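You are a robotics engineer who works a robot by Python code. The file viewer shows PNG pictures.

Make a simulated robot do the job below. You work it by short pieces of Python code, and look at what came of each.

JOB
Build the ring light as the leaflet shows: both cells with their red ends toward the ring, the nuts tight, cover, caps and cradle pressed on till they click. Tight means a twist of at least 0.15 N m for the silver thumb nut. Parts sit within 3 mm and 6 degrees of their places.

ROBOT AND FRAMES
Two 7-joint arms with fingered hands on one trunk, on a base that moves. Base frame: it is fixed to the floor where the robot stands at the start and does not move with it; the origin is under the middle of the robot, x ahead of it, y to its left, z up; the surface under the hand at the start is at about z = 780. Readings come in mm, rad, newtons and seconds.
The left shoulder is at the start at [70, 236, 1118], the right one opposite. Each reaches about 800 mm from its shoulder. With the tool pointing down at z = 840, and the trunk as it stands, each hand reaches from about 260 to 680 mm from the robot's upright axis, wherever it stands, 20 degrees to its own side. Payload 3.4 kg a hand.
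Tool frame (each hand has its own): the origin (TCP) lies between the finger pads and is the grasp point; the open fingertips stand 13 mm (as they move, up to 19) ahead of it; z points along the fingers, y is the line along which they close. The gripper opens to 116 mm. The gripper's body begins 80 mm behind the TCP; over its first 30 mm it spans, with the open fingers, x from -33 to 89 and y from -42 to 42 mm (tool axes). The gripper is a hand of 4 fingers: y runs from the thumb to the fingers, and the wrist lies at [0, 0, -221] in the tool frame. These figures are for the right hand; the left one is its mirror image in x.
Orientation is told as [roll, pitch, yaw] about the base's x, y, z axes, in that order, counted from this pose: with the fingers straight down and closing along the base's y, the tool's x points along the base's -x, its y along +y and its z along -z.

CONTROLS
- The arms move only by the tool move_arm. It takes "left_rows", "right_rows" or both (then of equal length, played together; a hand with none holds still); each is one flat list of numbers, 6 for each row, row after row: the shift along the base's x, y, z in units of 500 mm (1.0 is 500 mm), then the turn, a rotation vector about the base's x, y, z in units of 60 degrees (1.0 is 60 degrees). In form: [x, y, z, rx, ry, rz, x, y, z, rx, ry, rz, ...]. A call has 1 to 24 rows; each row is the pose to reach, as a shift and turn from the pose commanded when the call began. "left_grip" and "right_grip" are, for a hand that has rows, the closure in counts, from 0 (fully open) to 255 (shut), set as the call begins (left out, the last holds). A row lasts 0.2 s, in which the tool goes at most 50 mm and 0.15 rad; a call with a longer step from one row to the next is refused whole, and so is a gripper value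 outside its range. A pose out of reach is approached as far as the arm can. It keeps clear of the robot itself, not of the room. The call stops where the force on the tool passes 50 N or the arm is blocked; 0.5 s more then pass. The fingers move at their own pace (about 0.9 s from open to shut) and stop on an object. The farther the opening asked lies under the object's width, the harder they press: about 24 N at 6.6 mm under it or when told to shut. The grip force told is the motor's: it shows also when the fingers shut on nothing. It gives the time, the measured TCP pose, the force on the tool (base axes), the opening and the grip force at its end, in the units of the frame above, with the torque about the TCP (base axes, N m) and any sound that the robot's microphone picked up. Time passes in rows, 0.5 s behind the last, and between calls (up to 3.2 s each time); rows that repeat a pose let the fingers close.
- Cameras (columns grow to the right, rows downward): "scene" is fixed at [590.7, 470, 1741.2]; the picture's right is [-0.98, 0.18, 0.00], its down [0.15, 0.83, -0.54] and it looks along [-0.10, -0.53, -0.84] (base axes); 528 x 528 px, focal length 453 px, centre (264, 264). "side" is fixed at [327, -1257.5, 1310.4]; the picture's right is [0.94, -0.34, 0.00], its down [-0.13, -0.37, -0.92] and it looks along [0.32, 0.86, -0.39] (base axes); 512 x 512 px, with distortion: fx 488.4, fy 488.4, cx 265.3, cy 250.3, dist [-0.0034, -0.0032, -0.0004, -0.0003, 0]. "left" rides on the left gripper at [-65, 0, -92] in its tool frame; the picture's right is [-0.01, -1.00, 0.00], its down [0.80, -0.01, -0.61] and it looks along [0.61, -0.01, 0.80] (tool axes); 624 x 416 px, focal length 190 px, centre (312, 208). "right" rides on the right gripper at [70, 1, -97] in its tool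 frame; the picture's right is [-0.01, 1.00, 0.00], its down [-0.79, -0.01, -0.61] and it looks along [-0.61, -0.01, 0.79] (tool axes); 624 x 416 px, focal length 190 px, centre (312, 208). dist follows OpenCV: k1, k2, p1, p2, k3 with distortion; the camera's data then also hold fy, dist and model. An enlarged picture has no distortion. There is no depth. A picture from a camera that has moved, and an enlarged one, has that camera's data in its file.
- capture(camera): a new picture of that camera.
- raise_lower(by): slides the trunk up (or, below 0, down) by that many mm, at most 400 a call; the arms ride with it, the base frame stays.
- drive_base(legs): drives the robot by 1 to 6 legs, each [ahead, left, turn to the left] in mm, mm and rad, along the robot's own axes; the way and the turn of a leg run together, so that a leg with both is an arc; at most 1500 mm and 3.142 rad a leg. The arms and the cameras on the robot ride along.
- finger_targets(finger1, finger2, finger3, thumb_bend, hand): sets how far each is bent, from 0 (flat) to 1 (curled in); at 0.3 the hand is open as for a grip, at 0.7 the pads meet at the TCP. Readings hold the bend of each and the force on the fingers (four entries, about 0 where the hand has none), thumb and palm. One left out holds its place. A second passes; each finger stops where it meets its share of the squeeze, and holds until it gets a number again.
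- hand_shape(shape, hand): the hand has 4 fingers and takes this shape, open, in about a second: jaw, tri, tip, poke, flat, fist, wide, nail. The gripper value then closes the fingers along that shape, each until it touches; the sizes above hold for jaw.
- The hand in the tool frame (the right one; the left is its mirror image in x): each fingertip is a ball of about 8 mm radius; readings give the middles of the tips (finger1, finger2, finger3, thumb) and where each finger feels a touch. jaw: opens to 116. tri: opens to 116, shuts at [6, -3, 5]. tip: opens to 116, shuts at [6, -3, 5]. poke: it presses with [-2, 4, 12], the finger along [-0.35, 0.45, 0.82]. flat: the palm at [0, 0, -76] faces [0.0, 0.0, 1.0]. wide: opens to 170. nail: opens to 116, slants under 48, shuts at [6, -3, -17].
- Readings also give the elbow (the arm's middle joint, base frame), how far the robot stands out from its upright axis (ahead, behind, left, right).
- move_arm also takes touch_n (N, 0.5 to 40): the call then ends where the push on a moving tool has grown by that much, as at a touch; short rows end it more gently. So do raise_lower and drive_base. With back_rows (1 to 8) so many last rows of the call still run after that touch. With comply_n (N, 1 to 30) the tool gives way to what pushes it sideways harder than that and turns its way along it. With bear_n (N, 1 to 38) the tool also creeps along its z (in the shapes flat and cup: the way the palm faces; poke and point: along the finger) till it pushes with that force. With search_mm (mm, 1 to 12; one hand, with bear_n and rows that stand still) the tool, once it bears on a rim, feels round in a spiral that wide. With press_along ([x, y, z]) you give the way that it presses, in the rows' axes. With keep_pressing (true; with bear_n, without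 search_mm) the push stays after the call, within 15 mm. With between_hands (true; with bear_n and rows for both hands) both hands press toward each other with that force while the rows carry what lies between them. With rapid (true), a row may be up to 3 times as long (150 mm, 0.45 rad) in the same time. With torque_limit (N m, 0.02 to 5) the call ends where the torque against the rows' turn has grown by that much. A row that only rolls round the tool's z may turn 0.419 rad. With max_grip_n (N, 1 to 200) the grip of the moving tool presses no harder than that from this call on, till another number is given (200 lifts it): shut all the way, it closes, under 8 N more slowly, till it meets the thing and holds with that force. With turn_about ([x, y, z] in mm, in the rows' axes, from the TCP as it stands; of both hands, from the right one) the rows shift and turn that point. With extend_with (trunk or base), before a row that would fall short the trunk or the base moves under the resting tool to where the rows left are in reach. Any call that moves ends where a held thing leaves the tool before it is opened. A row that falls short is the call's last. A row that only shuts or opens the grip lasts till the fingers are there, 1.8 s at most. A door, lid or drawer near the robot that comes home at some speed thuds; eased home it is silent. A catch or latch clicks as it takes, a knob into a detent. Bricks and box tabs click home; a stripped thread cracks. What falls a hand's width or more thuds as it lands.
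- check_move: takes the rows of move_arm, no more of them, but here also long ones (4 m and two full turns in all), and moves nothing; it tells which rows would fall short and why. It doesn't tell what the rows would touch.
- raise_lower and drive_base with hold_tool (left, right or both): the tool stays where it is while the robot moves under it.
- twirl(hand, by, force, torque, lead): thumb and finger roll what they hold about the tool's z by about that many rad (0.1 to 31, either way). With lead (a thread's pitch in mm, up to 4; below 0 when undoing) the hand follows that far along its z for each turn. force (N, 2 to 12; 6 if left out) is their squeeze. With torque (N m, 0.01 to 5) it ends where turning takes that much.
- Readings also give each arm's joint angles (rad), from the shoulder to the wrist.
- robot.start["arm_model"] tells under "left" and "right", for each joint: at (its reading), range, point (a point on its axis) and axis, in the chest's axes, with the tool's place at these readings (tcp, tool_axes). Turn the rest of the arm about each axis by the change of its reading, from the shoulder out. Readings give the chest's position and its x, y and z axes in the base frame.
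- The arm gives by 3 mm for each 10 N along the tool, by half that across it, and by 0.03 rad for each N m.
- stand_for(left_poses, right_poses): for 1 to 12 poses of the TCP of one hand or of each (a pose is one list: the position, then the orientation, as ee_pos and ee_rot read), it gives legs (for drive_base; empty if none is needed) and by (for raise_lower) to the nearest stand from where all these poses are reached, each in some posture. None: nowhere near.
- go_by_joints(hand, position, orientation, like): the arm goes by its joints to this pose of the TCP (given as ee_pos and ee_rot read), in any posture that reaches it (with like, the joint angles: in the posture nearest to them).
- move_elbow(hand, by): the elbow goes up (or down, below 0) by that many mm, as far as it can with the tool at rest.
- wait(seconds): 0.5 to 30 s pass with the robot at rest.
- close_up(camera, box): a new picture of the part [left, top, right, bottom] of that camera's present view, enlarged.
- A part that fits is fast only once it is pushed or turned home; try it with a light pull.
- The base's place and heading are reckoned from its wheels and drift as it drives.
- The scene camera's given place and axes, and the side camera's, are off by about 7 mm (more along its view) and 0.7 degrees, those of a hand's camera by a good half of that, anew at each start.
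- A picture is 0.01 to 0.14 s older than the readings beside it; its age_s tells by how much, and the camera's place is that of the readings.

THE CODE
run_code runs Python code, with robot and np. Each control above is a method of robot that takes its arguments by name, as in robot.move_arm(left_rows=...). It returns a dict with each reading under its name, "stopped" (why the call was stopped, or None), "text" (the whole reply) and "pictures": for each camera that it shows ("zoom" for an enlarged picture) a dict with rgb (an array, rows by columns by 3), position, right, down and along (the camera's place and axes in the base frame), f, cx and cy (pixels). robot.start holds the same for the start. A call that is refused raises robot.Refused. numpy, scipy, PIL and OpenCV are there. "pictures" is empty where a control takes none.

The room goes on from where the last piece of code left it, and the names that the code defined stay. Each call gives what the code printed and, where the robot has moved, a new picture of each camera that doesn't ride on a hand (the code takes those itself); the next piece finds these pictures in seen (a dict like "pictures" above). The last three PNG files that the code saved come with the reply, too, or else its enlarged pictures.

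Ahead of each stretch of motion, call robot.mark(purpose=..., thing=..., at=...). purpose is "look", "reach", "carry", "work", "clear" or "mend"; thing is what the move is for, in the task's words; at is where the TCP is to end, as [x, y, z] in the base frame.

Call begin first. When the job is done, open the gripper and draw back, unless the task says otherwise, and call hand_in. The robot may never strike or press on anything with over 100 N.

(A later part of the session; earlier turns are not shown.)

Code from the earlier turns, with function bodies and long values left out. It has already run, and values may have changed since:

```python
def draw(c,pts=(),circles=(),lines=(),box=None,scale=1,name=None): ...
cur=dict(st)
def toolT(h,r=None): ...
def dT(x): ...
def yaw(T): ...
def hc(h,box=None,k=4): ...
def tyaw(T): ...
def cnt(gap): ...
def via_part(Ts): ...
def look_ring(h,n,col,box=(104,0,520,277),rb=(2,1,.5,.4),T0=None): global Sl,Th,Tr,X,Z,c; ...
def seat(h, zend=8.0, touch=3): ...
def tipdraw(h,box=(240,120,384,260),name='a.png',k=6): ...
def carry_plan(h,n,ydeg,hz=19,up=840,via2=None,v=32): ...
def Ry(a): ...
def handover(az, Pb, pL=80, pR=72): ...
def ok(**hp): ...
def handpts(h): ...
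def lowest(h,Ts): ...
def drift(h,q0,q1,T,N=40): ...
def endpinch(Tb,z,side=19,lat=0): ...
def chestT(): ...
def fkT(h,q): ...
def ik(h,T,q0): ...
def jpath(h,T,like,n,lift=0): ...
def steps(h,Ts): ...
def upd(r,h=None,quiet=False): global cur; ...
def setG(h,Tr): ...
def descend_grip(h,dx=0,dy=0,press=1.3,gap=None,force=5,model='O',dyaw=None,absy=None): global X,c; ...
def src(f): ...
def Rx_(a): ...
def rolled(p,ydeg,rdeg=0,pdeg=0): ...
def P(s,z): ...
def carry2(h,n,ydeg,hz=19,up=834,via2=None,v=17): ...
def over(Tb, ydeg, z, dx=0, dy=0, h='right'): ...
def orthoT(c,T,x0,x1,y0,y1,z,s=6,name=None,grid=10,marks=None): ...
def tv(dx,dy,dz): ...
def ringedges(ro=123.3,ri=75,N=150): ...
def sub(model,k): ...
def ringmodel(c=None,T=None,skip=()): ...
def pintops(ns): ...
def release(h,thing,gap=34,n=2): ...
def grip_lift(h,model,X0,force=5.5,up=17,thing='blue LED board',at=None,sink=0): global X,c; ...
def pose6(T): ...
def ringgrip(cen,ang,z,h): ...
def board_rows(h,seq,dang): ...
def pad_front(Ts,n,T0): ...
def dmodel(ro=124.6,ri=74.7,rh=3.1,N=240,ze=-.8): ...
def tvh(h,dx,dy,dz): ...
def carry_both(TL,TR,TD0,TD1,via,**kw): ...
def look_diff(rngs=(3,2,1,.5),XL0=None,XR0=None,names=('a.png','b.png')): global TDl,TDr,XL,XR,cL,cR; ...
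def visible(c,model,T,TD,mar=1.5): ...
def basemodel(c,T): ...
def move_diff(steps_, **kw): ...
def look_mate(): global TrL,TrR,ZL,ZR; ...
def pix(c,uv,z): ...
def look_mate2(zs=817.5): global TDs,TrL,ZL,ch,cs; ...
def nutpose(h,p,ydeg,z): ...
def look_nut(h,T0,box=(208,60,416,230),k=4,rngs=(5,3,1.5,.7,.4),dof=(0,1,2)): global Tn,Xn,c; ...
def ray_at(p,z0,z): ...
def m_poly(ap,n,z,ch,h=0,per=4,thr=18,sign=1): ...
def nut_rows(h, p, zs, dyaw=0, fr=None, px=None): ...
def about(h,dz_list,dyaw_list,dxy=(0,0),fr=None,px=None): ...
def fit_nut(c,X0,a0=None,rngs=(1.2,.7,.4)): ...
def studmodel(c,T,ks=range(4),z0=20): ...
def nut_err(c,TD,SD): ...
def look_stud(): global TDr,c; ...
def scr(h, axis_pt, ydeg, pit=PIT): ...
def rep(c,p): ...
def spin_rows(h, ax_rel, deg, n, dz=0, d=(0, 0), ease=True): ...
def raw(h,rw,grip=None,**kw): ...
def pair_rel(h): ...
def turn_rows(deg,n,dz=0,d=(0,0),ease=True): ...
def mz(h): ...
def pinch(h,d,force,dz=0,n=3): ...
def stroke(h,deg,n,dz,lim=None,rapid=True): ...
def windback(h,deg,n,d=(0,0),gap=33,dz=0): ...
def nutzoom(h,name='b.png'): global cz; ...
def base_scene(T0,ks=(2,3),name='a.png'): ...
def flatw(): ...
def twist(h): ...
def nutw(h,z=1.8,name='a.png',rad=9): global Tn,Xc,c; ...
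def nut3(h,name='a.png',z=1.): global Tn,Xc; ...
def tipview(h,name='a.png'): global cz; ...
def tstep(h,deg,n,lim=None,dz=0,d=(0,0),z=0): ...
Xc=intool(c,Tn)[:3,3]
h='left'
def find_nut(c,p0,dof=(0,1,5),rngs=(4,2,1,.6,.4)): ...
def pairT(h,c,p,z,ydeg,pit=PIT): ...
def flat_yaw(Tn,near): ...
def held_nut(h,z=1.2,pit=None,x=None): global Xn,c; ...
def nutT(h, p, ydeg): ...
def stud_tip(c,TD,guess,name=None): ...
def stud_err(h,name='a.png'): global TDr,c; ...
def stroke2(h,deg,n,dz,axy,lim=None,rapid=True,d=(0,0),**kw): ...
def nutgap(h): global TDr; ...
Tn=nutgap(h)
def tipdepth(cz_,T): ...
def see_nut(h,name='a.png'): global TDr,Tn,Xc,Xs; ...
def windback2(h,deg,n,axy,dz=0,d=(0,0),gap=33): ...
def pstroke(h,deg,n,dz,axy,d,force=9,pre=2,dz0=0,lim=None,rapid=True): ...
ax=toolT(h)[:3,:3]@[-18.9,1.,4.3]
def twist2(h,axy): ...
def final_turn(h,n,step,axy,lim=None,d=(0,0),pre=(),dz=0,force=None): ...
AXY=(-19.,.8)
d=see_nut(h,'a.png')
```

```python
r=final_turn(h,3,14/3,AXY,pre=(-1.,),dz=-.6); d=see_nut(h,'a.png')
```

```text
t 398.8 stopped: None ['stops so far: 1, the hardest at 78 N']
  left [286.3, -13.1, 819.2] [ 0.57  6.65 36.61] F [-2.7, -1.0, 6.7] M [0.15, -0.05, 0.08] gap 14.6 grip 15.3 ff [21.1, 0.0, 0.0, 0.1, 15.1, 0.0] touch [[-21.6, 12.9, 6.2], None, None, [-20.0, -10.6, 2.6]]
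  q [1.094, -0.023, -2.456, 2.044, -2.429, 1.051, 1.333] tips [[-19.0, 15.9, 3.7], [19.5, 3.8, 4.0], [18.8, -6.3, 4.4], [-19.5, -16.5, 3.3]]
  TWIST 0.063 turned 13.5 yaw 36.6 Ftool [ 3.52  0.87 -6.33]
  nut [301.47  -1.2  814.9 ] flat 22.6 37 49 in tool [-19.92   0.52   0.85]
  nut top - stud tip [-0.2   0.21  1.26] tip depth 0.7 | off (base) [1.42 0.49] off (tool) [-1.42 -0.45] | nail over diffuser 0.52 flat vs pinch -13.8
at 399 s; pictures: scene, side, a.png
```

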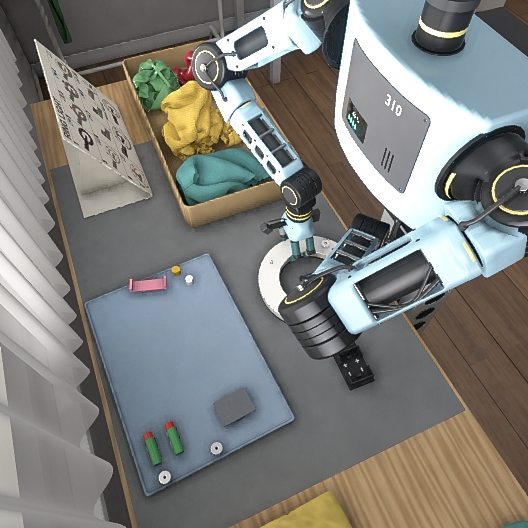

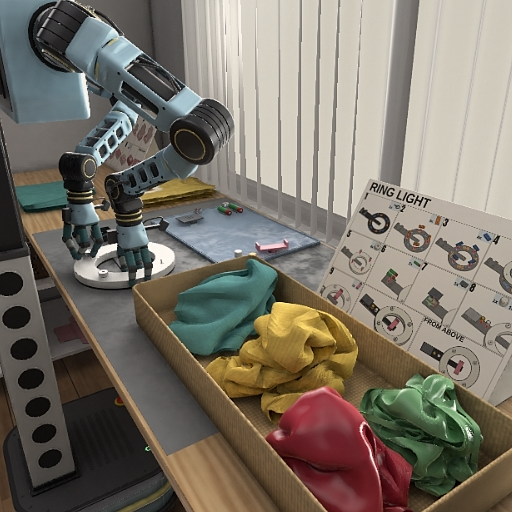

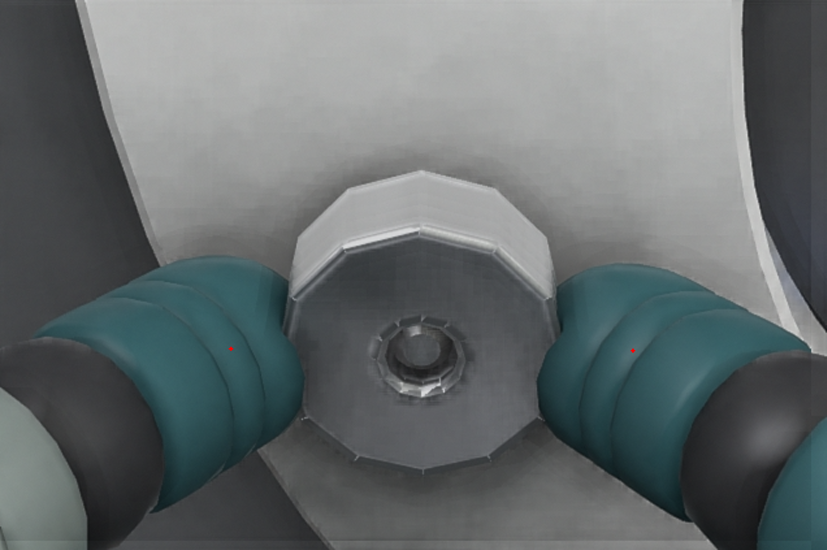

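```python
r=final_turn(h,20,5.5,AXY,lim=.11,d=d*.7,pre=(.8,),dz=-.3); d=see_nut(h,'a.png')
```

```text
t 403.4 stopped: None ['stops so far: 1, the hardest at 78 N']
  left [295.2, 16.2, 817.9] [  0.46   6.76 -73.28] F [-0.4, 5.7, 4.2] M [-0.01, 0.0, 0.07] gap 12.0 grip 15.8 ff [13.0, 0.1, 0.1, 0.1, 11.3, 0.1] touch [[-18.8, 11.1, 1.5], None, None, [-19.6, -11.3, 2.0]]
  q [1.098, -0.096, -2.477, 2.025, -2.346, 1.222, -0.546] tips [[-19.5, 12.8, 2.3], [18.9, 1.6, 3.4], [18.1, -4.6, 3.4], [-17.8, -13.1, 1.3]]
  TWIST 0.042 turned 109.9 yaw -73.3 Ftool [ 6.03  1.28 -3.5 ]
  nut [305.35  -4.69 818.39] flat 2.5 30 40 in tool [-21.55   0.53  -2.12]
  nut top - stud tip [-0.48 -1.75  3.77] tip depth 1.2 | off (base) [ 0.86 -2.27] off (tool) [-2.4   0.17] | nail over diffuser 1.96 flat vs pinch -14.2
at 403 s; pictures: scene, side, a.png
```

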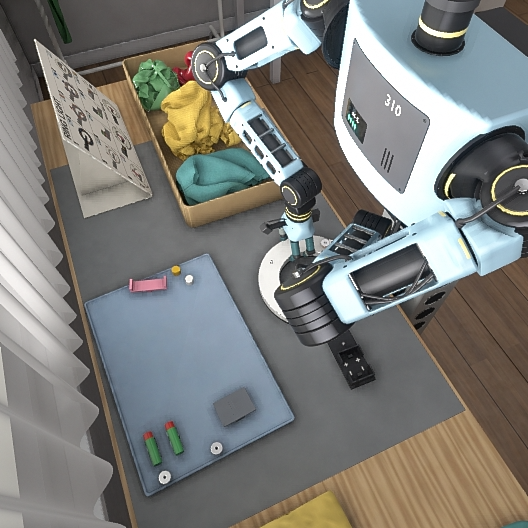

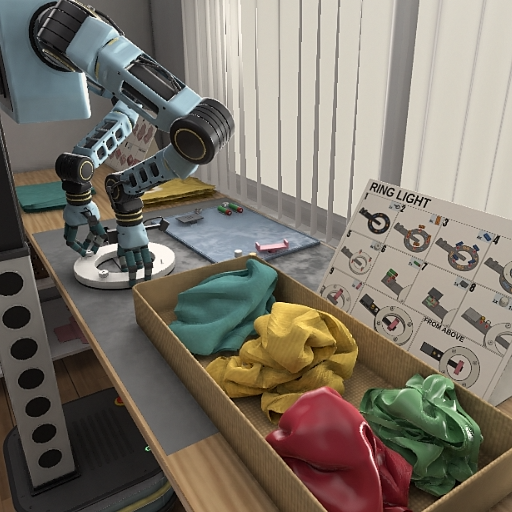

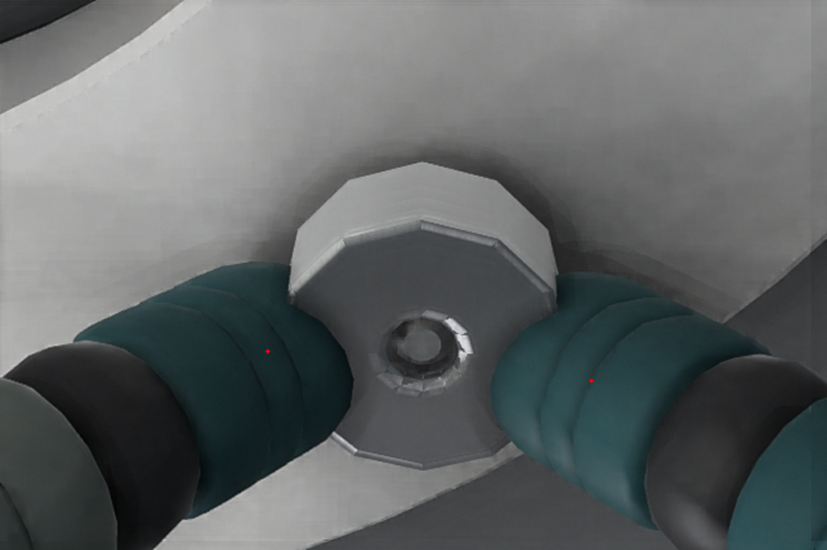

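```python
ax=toolT(h)[:3,:3]@[-19.5,.6,4.3]; dd=toolT(h)[:3,:3]@[-.8,0,0]
r=raw(h,[0,0,1./500,0,0,0, dd[0]/1000,dd[1]/1000,1.5/500,0,0,6/60, dd[0]/500,dd[1]/500,1.5/500,0,0,12/60],grip=cnt(31),turn_about=[float(v) for v in ax]); d=see_nut(h,'a.png')
```

```text
t 404.9 stopped: None ['stops so far: 1, the hardest at 78 N']
  left [293.1, 14.0, 820.0] [  0.52   6.88 -61.71] F [-0.8, 0.2, -0.1] M [0.01, 0.0, 0.01] gap 31.2 grip 0.1 ff [0.0, 0.1, 0.1, 0.0, 0.2, 0.1] touch None
  q [1.063, -0.047, -2.435, 2.023, -2.346, 1.243, -0.407] tips [[-19.2, 22.5, 5.2], [19.2, 22.8, 3.9], [18.7, -23.2, 5.4], [-18.1, -23.0, 3.8]]
  nut [305.33  -3.4  817.68] flat 2.3 34 54 in tool [-19.11   0.27  -0.01]
  nut top - stud tip [-0.31 -1.27  3.41] tip depth 1.1 | off (base) [ 0.05 -0.37] off (tool) [-0.35 -0.13] | nail over diffuser 0.73 flat vs pinch 4.1
at 405 s; pictures: scene, side, a.png
```

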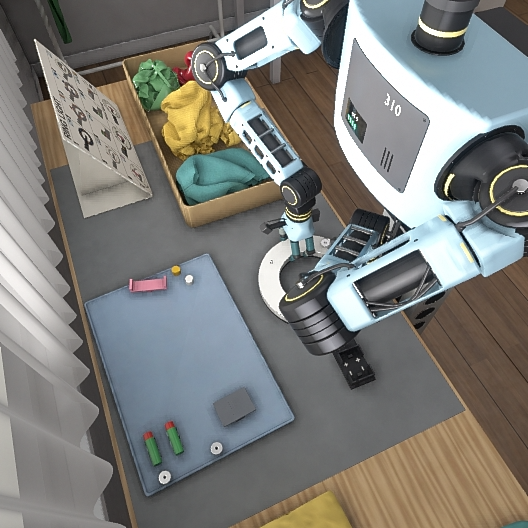

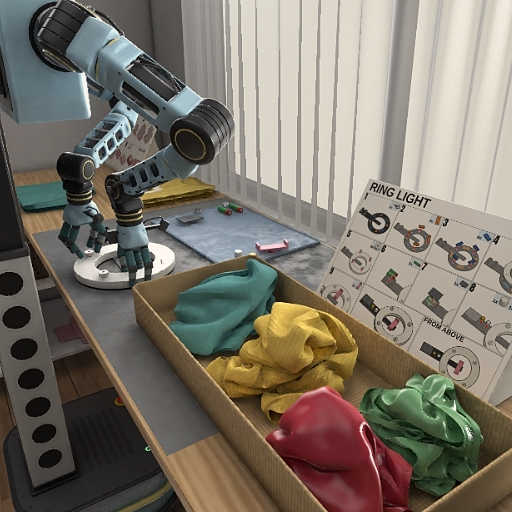

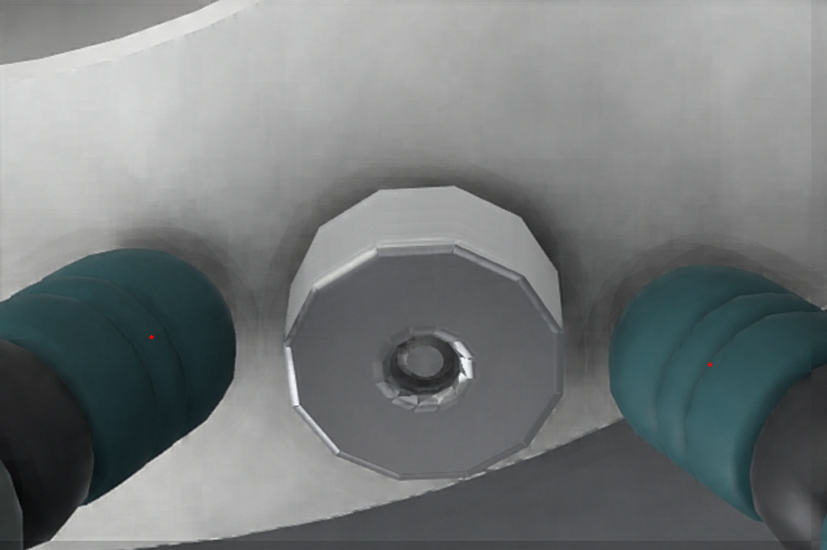

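```python
AXY=(-19.2,.4)
r=final_turn(h,3,14/3,AXY,d=(0,-.2),pre=(.6,.6,-.5,-1.3,-1.3),dz=-.4,force=16); d=see_nut(h,'a.png')
```

```text
t 407.4 stopped: None ['stops so far: 1, the hardest at 78 N']
  left [298.3, 15.1, 818.7] [  0.23   6.47 -75.4 ] F [-0.9, -1.0, 4.8] M [-0.08, -0.06, 0.08] gap 15.2 grip 15.6 ff [16.8, 0.0, 0.0, 0.1, 17.7, 0.1] touch [[-20.4, 13.0, 5.2], None, None, [-19.3, -10.4, 4.5]]
  q [1.084, -0.077, -2.463, 2.023, -2.356, 1.232, -0.604] tips [[-18.6, 17.2, 3.3], [18.6, 7.3, 3.0], [18.9, -2.9, 2.0], [-19.4, -16.8, 2.8]]
  TWIST 0.101 turned 13.7 yaw -75.4 Ftool [-0.19 -1.1  -4.86]
  nut [302.95  -1.69 815.19] flat 22.1 31 40 in tool [-18.23   1.18   1.32]
  nut top - stud tip [-0.76 -0.69  1.4 ] tip depth 0.4 | off (base) [0.65 0.8 ] off (tool) [0.61 0.83] | nail over diffuser 1.36 flat vs pinch 7.7
at 407 s; pictures: scene, side, a.png
```

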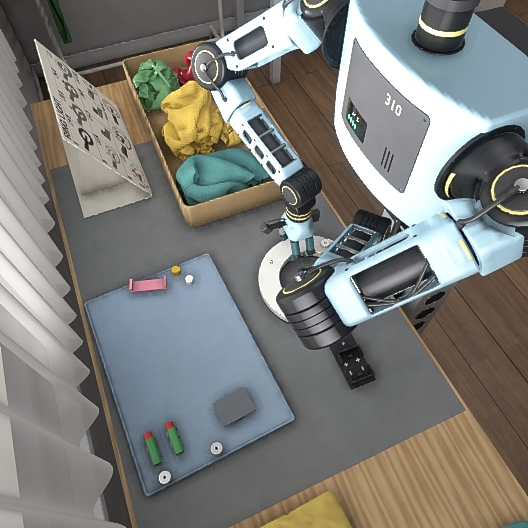

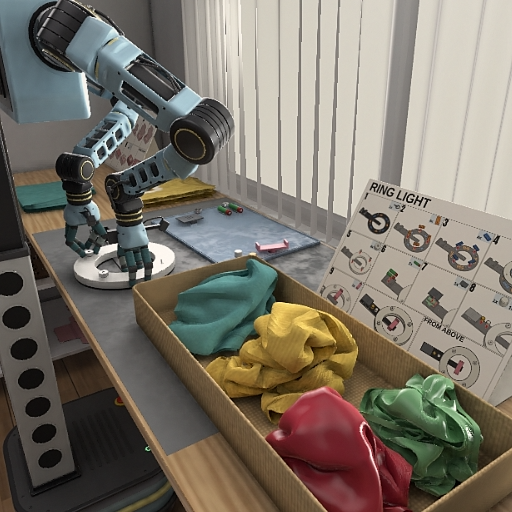

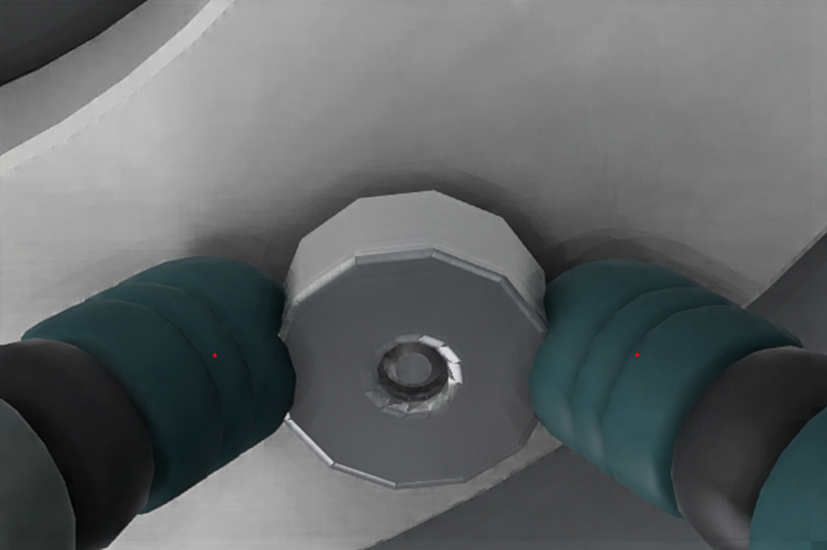

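```python
r=final_turn(h,4,5,AXY,d=d*.3); d=see_nut(h,'a.png')
```

```text
t 408.7 stopped: None ['stops so far: 1, the hardest at 78 N']
  left [304.9, 15.4, 819.6] [  0.06   6.53 -95.45] F [-2.8, -2.7, 0.9] M [-0.08, -0.02, 0.0] gap 15.3 grip 15.7 ff [15.5, 0.0, 0.0, 0.1, 16.0, 0.1] touch [[-19.2, 13.6, 5.2], None, None, [-18.7, -11.2, 3.8]]
  q [1.117, -0.119, -2.489, 2.03, -2.367, 1.227, -0.901] tips [[-18.6, 17.2, 3.3], [18.8, 9.5, 4.4], [19.1, -5.1, 4.4], [-17.4, -16.0, 3.2]]
  TWIST 0.048 turned 20.1 yaw -95.5 Ftool [-2.83 -2.53 -1.23]
  nut [304.53  -2.5  813.61] flat 0.8 35 42 in tool [-18.49   1.01   1.74]
  nut top - stud tip [-0.49 -0.05  1.7 ] tip depth 2.4 | off (base) [0.46 0.16] off (tool) [0.2  0.45] | nail over diffuser 1.92 flat vs pinch 6.5
at 409 s; pictures: scene, side, a.png
```

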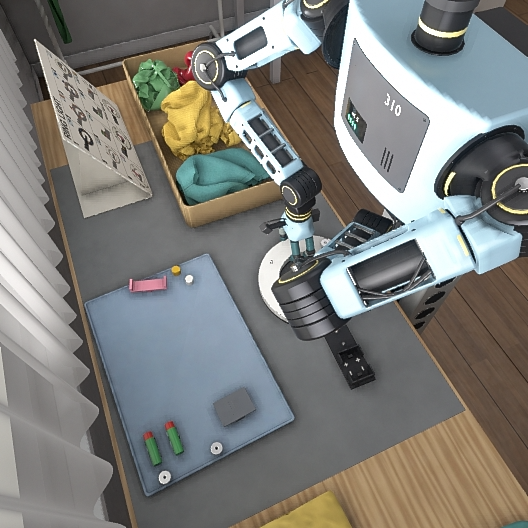

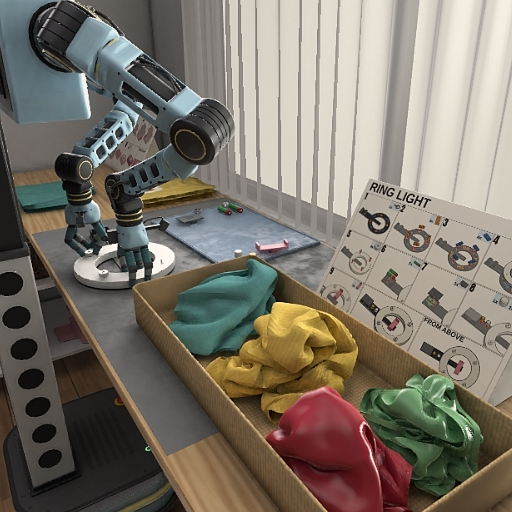

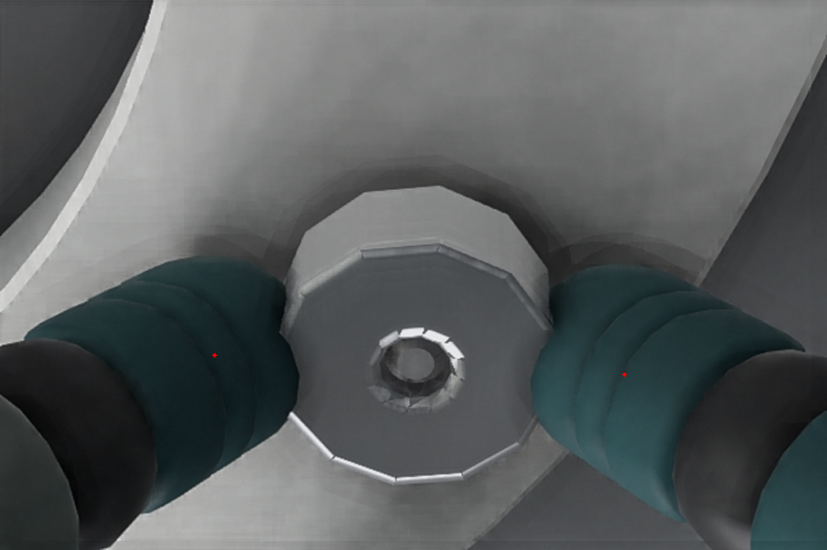

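```python
def fb(h,k=3.5):
    F=np.array(cur[h+'_contact_force']); dz=float(np.clip((F[2]-3.)/3.5,-.8,.8)); return F[:2]/k,dz
def lagged(h):
    d=see_nut(h,'a.png'); return ((np.degrees(yaw(Tn)-tyaw(toolT(h)))+15)%30-15)
ph=6.5
for i in range(3):
    dd,dz=fb(h); r=final_turn(h,5,28/5,AXY,lim=.16,d=dd,dz=dz); ph2=lagged(h); lag=(ph2-ph+15)%30-15; ph=ph2; print('lag',round(lag,1))
    tips=np.array(r[h+'_fingertips'])
    if r['stopped'] or abs(lag)>4 or twist2(h,AXY)>.11 or tips[0,1]-tips[3,1]<29: break
```

```text
t 410.4 stopped: None ['stops so far: 1, the hardest at 78 N']
  left [312.6, 12.7, 824.0] [   0.23    5.84 -123.82] F [2.6, 3.2, 25.4] M [-0.24, 0.22, 0.02] gap 11.8 grip 16.4 ff [0.0, 0.0, 0.1, 0.0, 0.0, 0.0] touch None
  q [1.103, -0.082, -2.471, 2.059, -2.442, 1.276, -1.388] tips [[-18.3, 8.7, 0.7], [19.3, 10.0, 5.3], [19.3, 4.2, 0.5], [-17.6, -8.1, 0.1]]
  TWIST 0.011 turned 28.4 yaw -123.8 Ftool [  6.67   0.48 -24.85]
  nut [303.86  -3.72 814.24] flat 28.8 26 28 in tool [-18.57   1.07   7.67]
  nut top - stud tip [-0.25  0.18  0.56] tip depth 2.7 | off (base) [0.91 0.53] off (tool) [0.95 0.46] | nail over diffuser 9.52 flat vs pinch 2.7
lag -3.9
at 411 s; pictures: scene, side, a.png
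```

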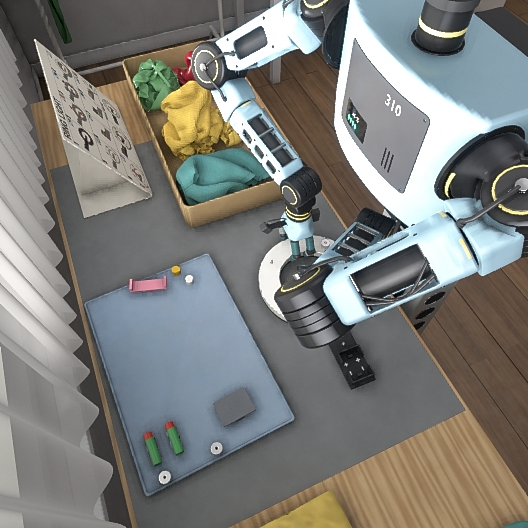

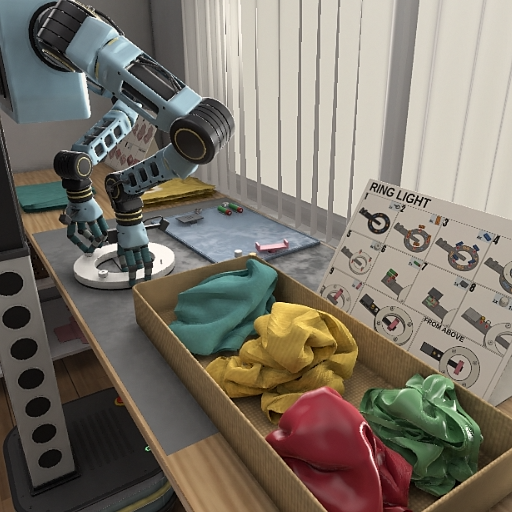

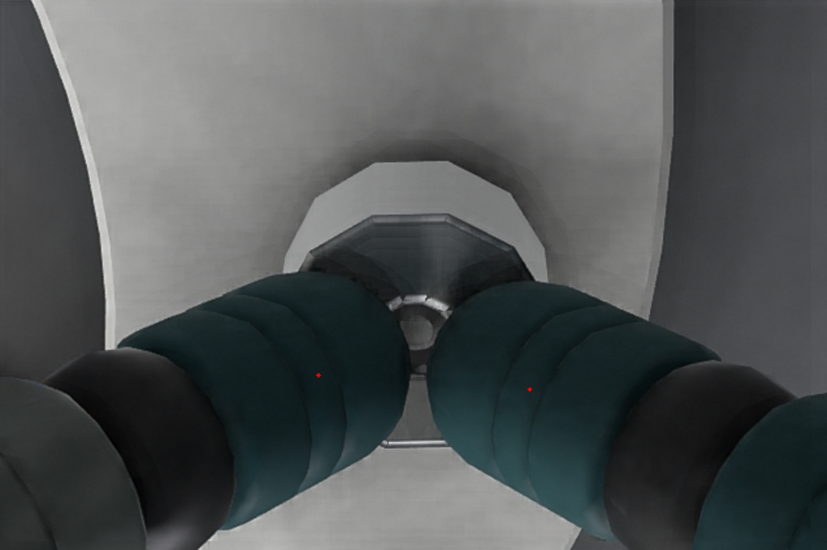

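```python
p=toolT(h)[:3,3]; robot.mark(purpose='mend',thing='silver thumb nut',at=[float(p[0]),float(p[1]),float(p[2]+1)])
r=raw(h,[0,0,8.5/500,0,0,0]*3,grip=cnt(31)); d=see_nut(h,'a.png')
cr=hc('right',(40,250,150,320),6); draw(cr,scale=1.3,name='b.png');
```

```text
t 412.0 stopped: stopped in row 2 (left hand): the force on the tool passed its limit at 60 N (the readings are from after the stop); the commanded pose is now the measured one ['stops so far: 2, the hardest at 78 N']
  left [311.0, 12.7, 828.3] [   0.34    5.39 -123.82] F [0.8, 0.5, 5.3] M [-0.09, 0.04, 0.01] gap 12.3 grip 0.0 ff [0.1, 0.0, 0.0, 0.0, 0.0, 0.0] touch None
  q [1.115, -0.075, -2.464, 2.077, -2.44, 1.272, -1.388] tips [[-18.8, 13.8, 4.2], [18.8, 13.5, 4.2], [19.1, -12.6, 4.4], [-18.3, -13.9, 5.0]]
  nut [304.72  -4.2  813.99] flat 27.9 34 36 in tool [-18.42   1.39  12.12]
  nut top - stud tip [-0.14  0.17  0.4 ] tip depth 0.1 | off (base) [1.19 0.45] off (tool) [1.04 0.73] | nail over diffuser 9.61 flat vs pinch 1.9
at 412 s; hardest force stop 60 N; pictures: scene, side, a.png, b.png
```

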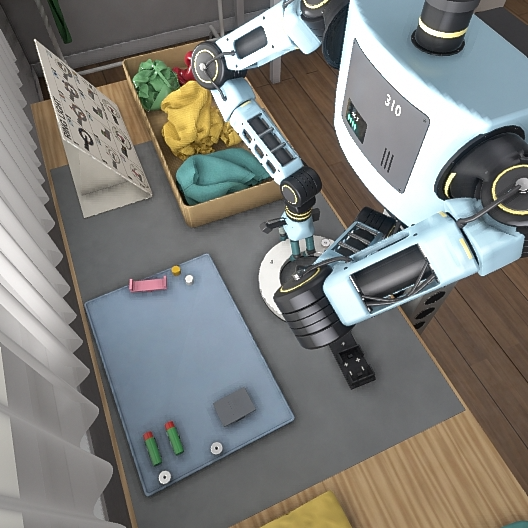

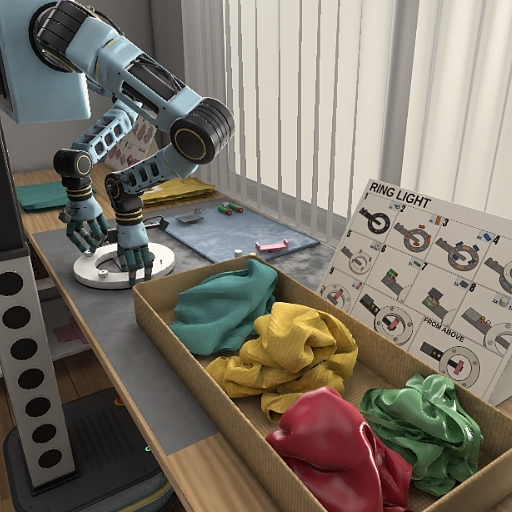

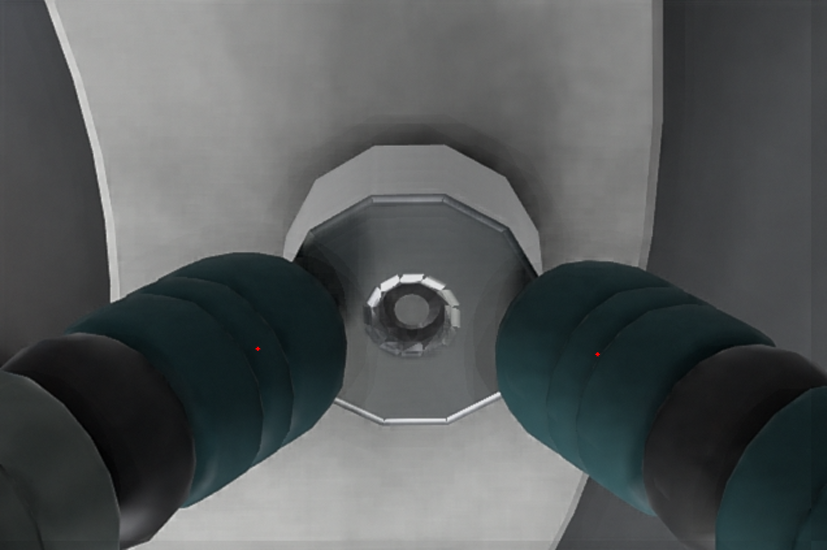

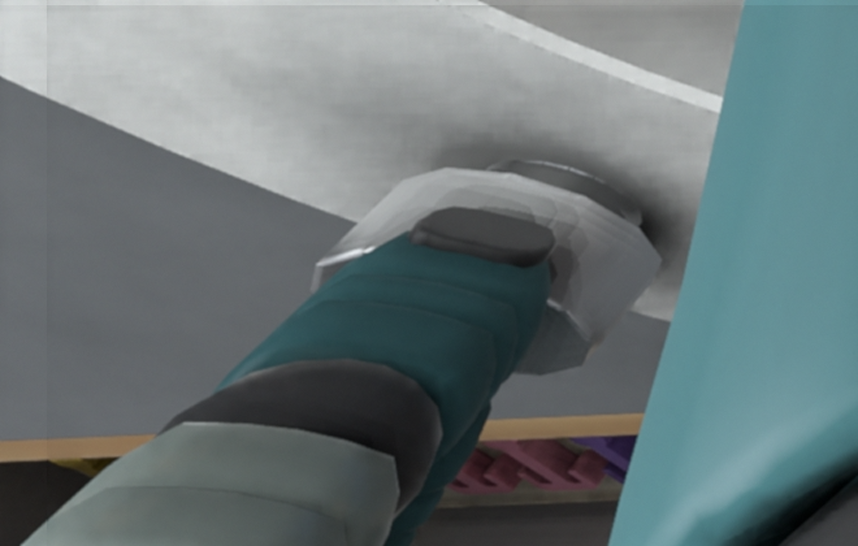

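```python
r=raw(h,[0,0,3.5/500,0,0,0]*2,grip=cnt(31)); d=see_nut(h,'a.png'); print(r['right_finger forces'],r['right_fingertips'],r['right_contact_force'])
```

```text
t 412.7 stopped: None ['stops so far: 2, the hardest at 78 N']
  left [311.4, 12.5, 828.9] [   0.23    5.56 -123.82] F [0.0, 0.3, -0.2] M [-0.02, 0.01, 0.02] gap 30.7 grip 0.1 ff [0.0, 0.0, 0.0, 0.0, 0.1, 0.0] touch None
  q [1.115, -0.079, -2.463, 2.077, -2.435, 1.279, -1.386] tips [[-19.2, 23.4, 6.0], [18.7, 22.6, 5.5], [18.3, -22.6, 4.9], [-17.8, -24.1, 4.6]]
  nut [304.07  -3.98 813.71] flat 27.5 36 53 in tool [-18.6    0.93  12.9 ]
  nut top - stud tip [-0.14  0.16  0.47] tip depth 0.1 | off (base) [0.74 0.62] off (tool) [0.92 0.26] | nail over diffuser 9.76 flat vs pinch 1.4
[0.0, 0.0, 0.0, 0.0, 0.0, 0.0] [[18.5, 31.0, 3.8], [-18.5, 31.2, 4.7], [-18.5, -25.6, 3.9], [18.0, -27.3, 3.6]] [2.0, -0.8, 5.3]
at 413 s; pictures: scene, side, a.png
```

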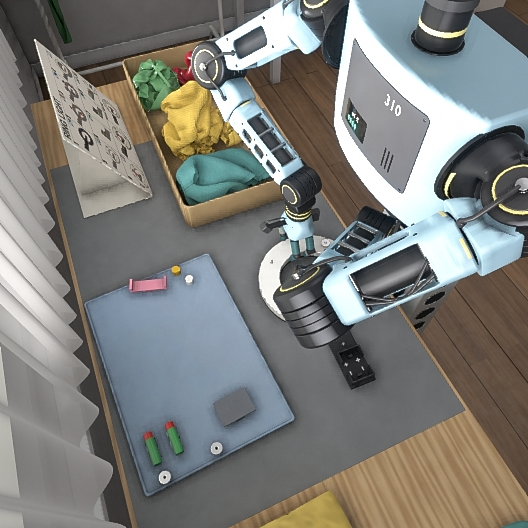

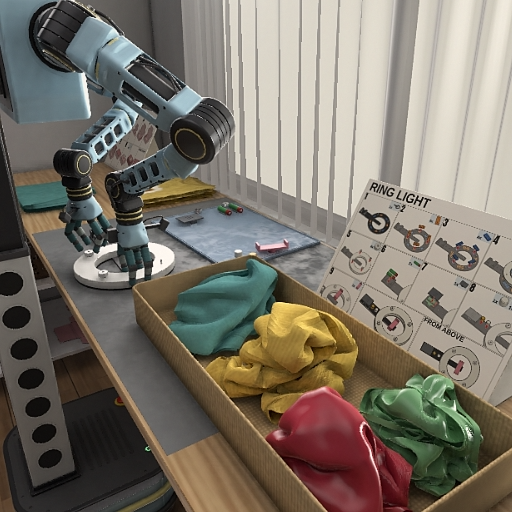

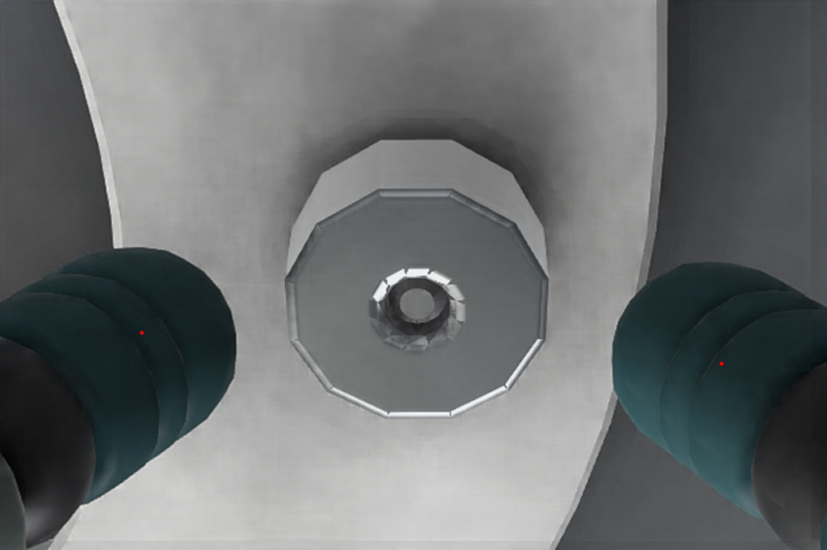

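```python
print({k:v for k,v in cur.items() if k.startswith('right') and 'mean' not in k})
r=robot.wait(seconds=.5); upd(r); print(r['right_fingertips'],r['right_bend'],[l for l in r['text'].split('\n') if 'mean' in l])
cr=hc('right',(200,130,420,290),3); draw(cr,name='b.png');
```

```text
{'right_ee_pos': [403.8, -156.1, 802.7], 'right_ee_rot': [0.002, -0.001, -2.98], 'right_contact_force': [2.0, -0.8, 5.3], 'right_moment': [0.02, 0.01, -0.01], 'right_finger_gap': 42.0, 'right_gripper_force': 8.3, 'right_shape': 'tip', 'right_bend': [0.54, 0.54, 0.57, 0.56], 'right_finger forces': [0.0, 0.0, 0.0, 0.0, 0.0, 0.0], 'right_fingertips': [[18.5, 31.0, 3.8], [-18.5, 31.2, 4.7], [-18.5, -25.6, 3.9], [18.0, -27.3, 3.6]], 'right_joint angles': [0.888, 0.698, -2.208, 2.142, -2.709, 1.159, 0.38], 'right_elbow': [528.7, -391.2, 1172.9], "right joints allow a turn about the tool's z of": [2.967, -3.665]}
t 413.2 stopped: None ['stops so far: 2, the hardest at 78 N']
  left [311.5, 12.5, 829.0] [   0.23    5.56 -123.82] F [-1.2, -0.8, -0.6] M [0.02, 0.01, 0.0] gap 31.0 grip 0.1 ff [0.0, 0.0, 0.0, 0.0, 0.1, 0.0] touch None
  right [403.8, -156.0, 802.6] [   0.11   -0.06 -170.74] F [1.5, -0.4, 2.7] M [-0.04, 0.01, -0.02] gap 42.0 grip 7.5 ff [4.4, 4.4, 3.5, 0.1, 3.4, 0.0] touch [[17.9, 27.9, 3.3], [-17.9, 27.6, 4.4], [-19.0, -23.6, 3.6], [18.8, -23.3, 3.7]]
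[[18.5, 31.0, 3.8], [-18.5, 31.2, 4.7], [-18.5, -25.6, 3.9], [18.0, -27.3, 3.6]] [0.54, 0.54, 0.57, 0.56] ['left_mean force: [0.07, -0.03, -0.03]', 'right_mean force: [1.42, -0.61, 3.89]']
at 413 s; pictures: scene, side, b.png
```

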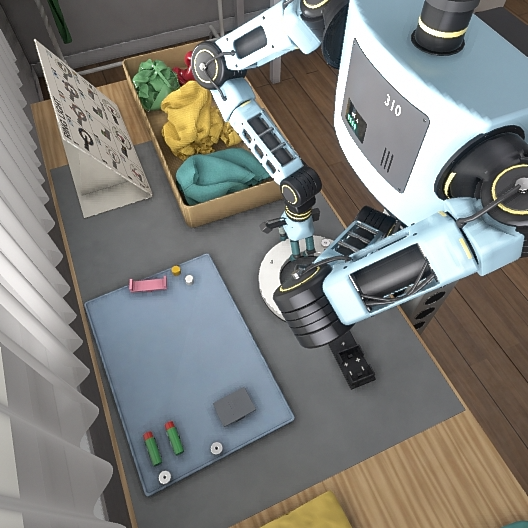

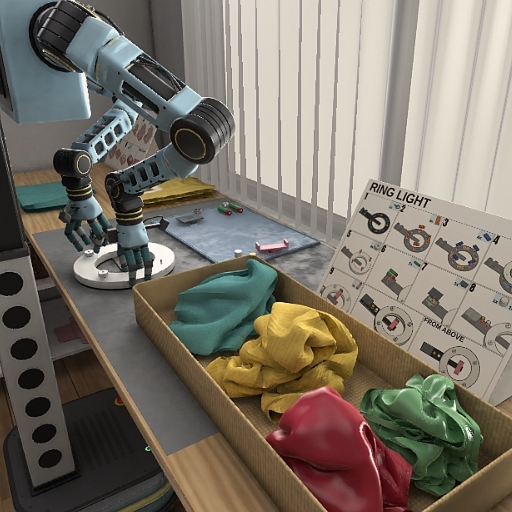

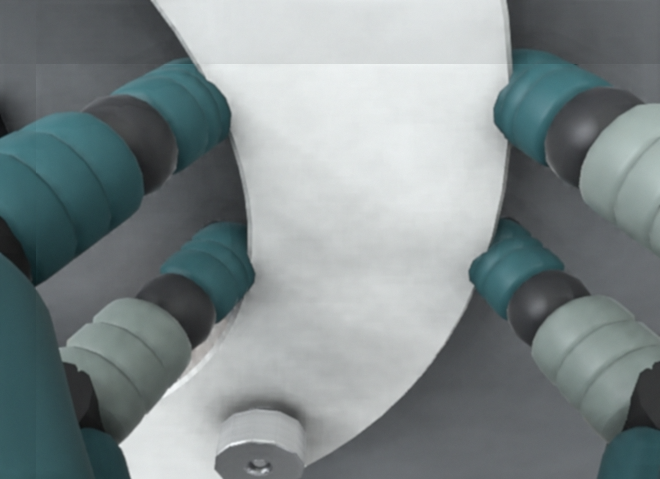

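```python
ax=toolT(h)[:3,:3]@[-19.,.5,4.3]; rw=np.array(turn_rows(58,8,-7.8,d*.8)).reshape(-1,6)
p=toolT(h)[:3,3]; robot.mark(purpose='reach',thing='silver thumb nut',at=[296.,14.,820.])
r=raw(h,[float(v) for v in rw.ravel()],turn_about=[float(v) for v in ax],rapid=True); d=see_nut(h,'a.png')
```

```text
t 415.3 stopped: None ['stops so far: 2, the hardest at 78 N']
  left [294.9, 13.7, 822.9] [  0.     6.02 -66.06] F [-0.7, 0.2, 0.2] M [0.04, 0.01, -0.01] gap 31.0 grip 0.0 ff [0.0, 0.0, 0.0, 0.0, 0.0, 0.1] touch None
  q [0.888, 0.145, -2.295, 2.042, -2.492, 1.396, -0.653] tips [[-18.6, 24.9, 4.9], [18.7, 22.6, 5.5], [18.5, -24.2, 5.2], [-17.8, -24.1, 4.6]]
  nut [304.31  -3.24 817.1 ] flat 27.1 39 52 in tool [-19.12   1.05   2.55]
  nut top - stud tip [-0.37 -1.63  3.57] tip depth 1.0 | off (base) [0.63 0.42] off (tool) [0.12 0.75] | nail over diffuser 3.16 flat vs pinch 3.3
at 415 s; pictures: scene, side, a.png
```

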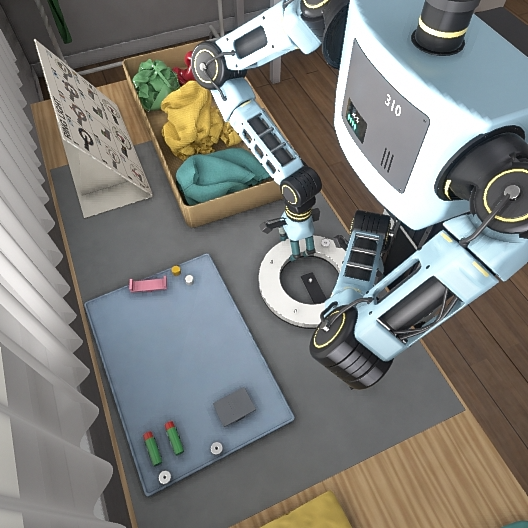

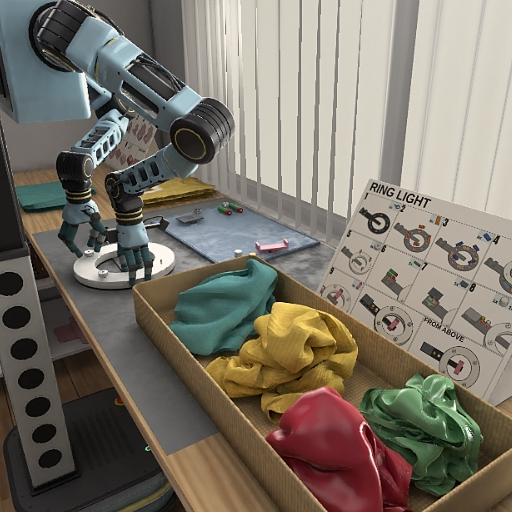

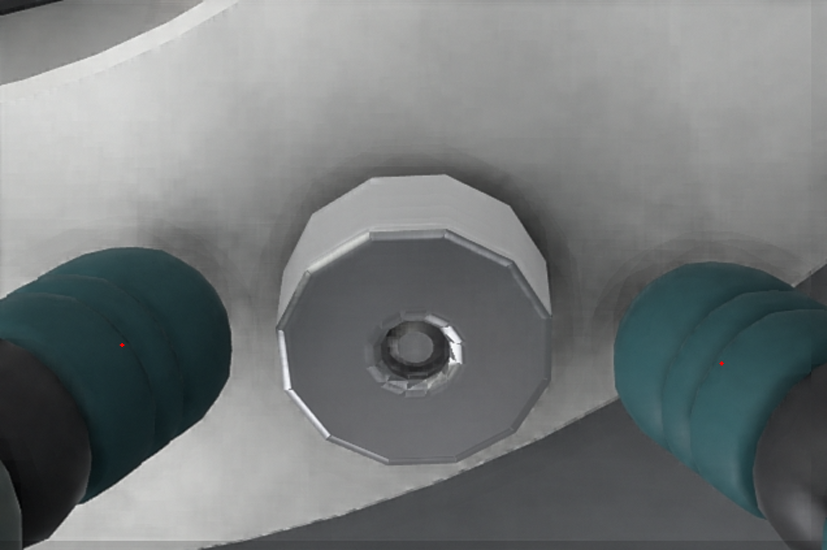

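```python
def feel(h,d,depth,back=.7,tn=1.5):
    zs=list(np.linspace(0,-depth,int(np.ceil(depth/1.3))+1)[1:]); zs.append(zs[-1]+back)
    return raw(h,[float(v) for z in zs for v in (d[0]/500,d[1]/500,z/500,0,0,0)],touch_n=tn,back_rows=1)
r=feel(h,d*.6,5.); d=see_nut(h,'a.png')
```

```text
t 416.7 stopped: None ['stops so far: 2, the hardest at 78 N']
  left [294.8, 13.9, 820.5] [  0.11   5.61 -65.66] F [-1.0, 0.6, 9.2] M [-0.11, -0.14, 0.03] gap 32.0 grip 0.0 ff [0.3, 0.0, 0.1, 0.0, 0.2, 0.0] touch None
  q [0.887, 0.15, -2.299, 2.035, -2.503, 1.384, -0.649] tips [[-18.6, 24.9, 4.9], [18.7, 22.6, 5.5], [18.5, -24.2, 5.2], [-17.8, -24.3, 4.1]]
  nut [304.11  -4.17 816.44] flat 27.2 41 54 in tool [-18.88   0.44  -0.25]
  nut top - stud tip [-0.12 -1.23  3.59] tip depth 1.0 | off (base) [-0.05 -0.02] off (tool) [ 0.01 -0.06] | nail over diffuser 0.63 flat vs pinch 3.1
at 417 s; pictures: scene, side, a.png
```

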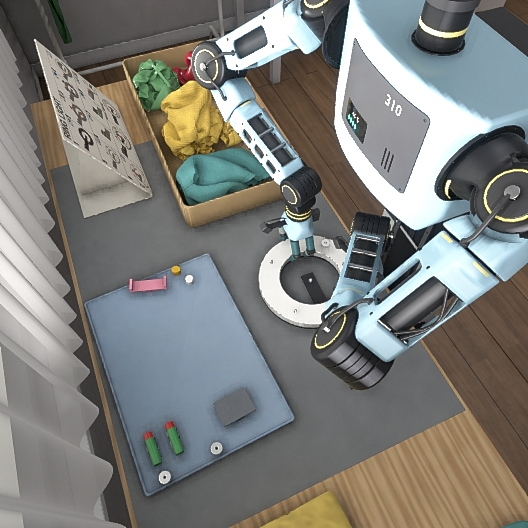

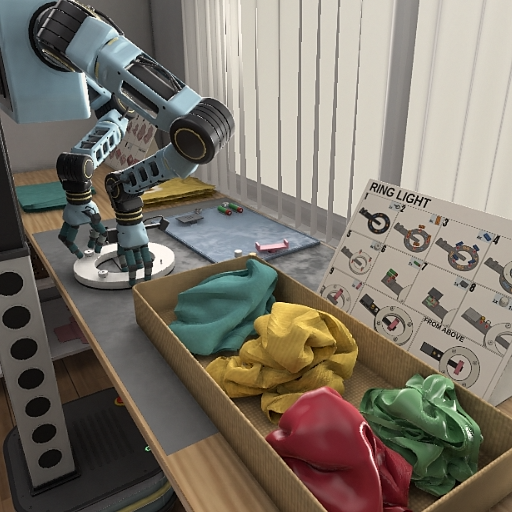

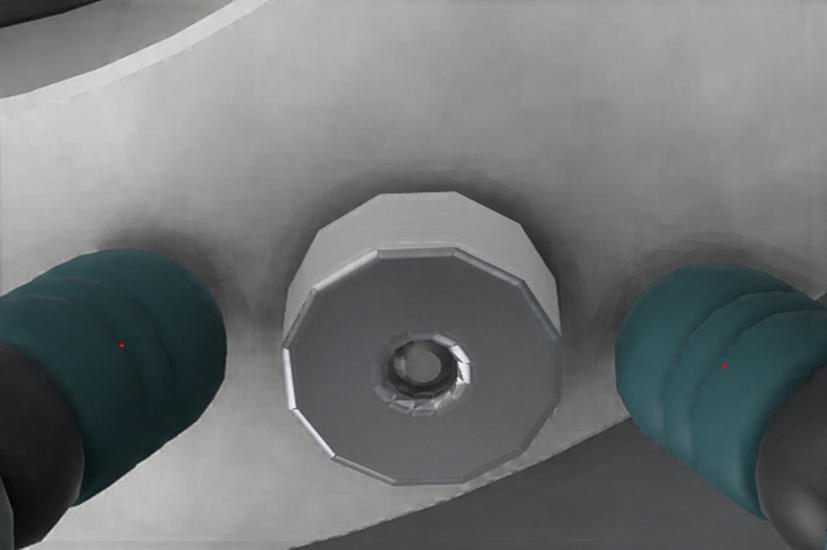

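```python
r=raw(h,[0,0,3.2/500,0,0,0]); d=see_nut(h,'a.png'); print(r['right_finger forces'],r['right_contact_force'])
```

```text
t 417.4 stopped: None ['stops so far: 2, the hardest at 78 N']
  left [293.9, 13.5, 820.1] [ -0.06   5.73 -65.6 ] F [0.7, -0.1, 0.4] M [0.03, -0.02, -0.01] gap 31.4 grip 0.2 ff [0.0, 0.0, 0.1, 0.0, 0.0, 0.1] touch None
  q [0.888, 0.15, -2.297, 2.039, -2.498, 1.389, -0.649] tips [[-18.6, 24.9, 4.9], [18.7, 22.6, 5.5], [18.5, -24.2, 5.2], [-17.8, -23.7, 4.4]]
  nut [304.1   -2.99 816.94] flat 27.1 39 53 in tool [-19.44   0.1    0.73]
  nut top - stud tip [-0.13 -1.53  3.68] tip depth 1.0 | off (base) [-0.15 -0.46] off (tool) [-0.35 -0.33] | nail over diffuser 1.6 flat vs pinch 2.9
[4.2, 4.5, 3.3, 0.0, 3.2, 0.0] [1.7, 0.3, 1.8]
at 417 s; pictures: scene, side, a.png
```

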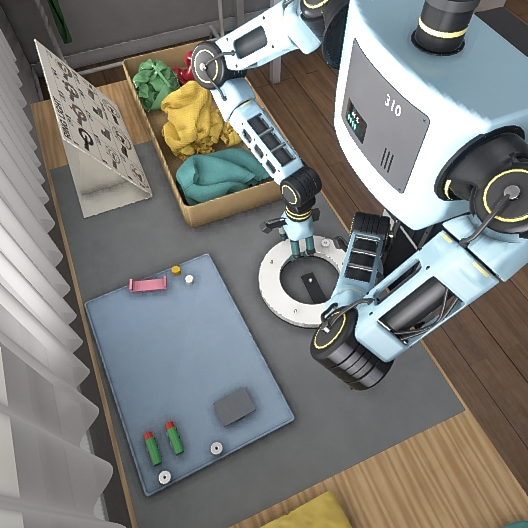

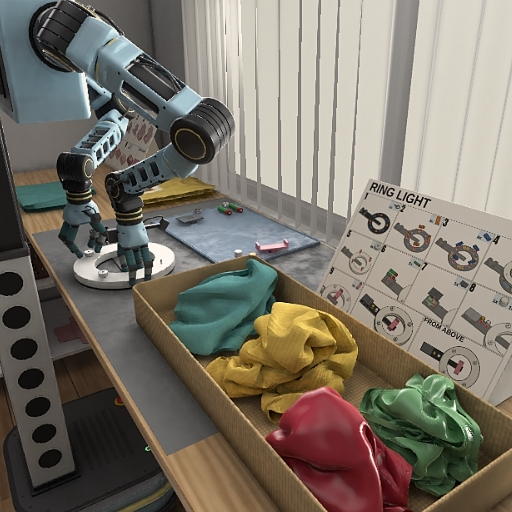

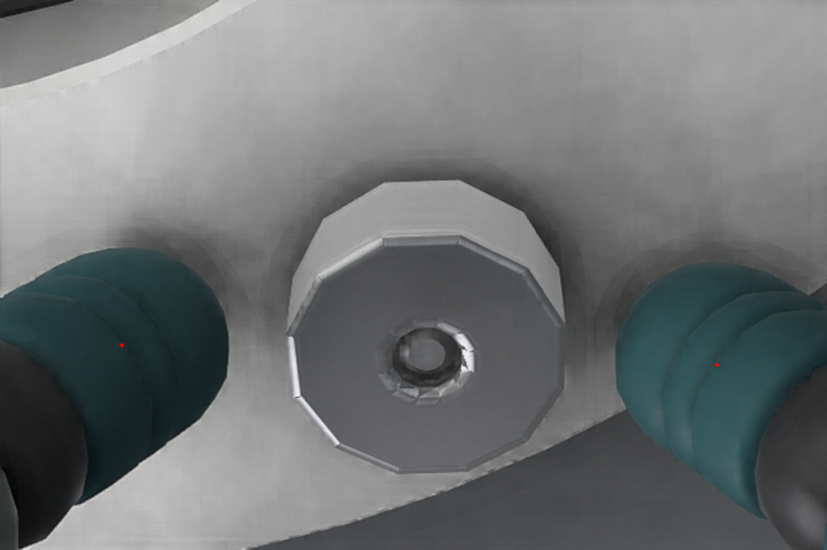

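```python
p=toolT(h)[:3,3]; robot.mark(purpose='work',thing='silver thumb nut',at=[float(p[0]),float(p[1]),float(p[2]-2)])
r=final_turn(h,3,3,AXY,d=d*.6,pre=(-.5,-1.3,-2.2,-2.6,-2.6),dz=-1.,force=16); d=see_nut(h,'a.png')
```

```text
t 419.9 stopped: None ['stops so far: 2, the hardest at 78 N']
  left [295.8, 16.7, 821.1] [  0.29   5.56 -74.89] F [-2.6, 2.8, 23.3] M [-0.54, -0.01, 0.04] gap 7.9 grip 16.1 ff [0.0, 0.0, 0.0, 0.0, 0.1, 0.1] touch None
  q [0.915, 0.126, -2.325, 2.042, -2.501, 1.381, -0.771] tips [[-18.1, 13.8, 4.2], [19.1, 7.4, 4.7], [19.1, 1.5, 0.3], [-17.6, -12.1, 3.3]]
  TWIST 0.072 turned 9.3 yaw -74.9 Ftool [  5.62  -1.67 -22.87]
  nut [303.08  -1.6  815.58] flat 21.7 28 41 in tool [-19.79   1.18   3.77]
  nut top - stud tip [-0.63 -0.4   1.21] tip depth 0.2 | off (base) [ 0.94 -0.64] off (tool) [-0.86  0.74] | nail over diffuser 3.07 flat vs pinch 6.8
at 420 s; pictures: scene, side, a.png
```

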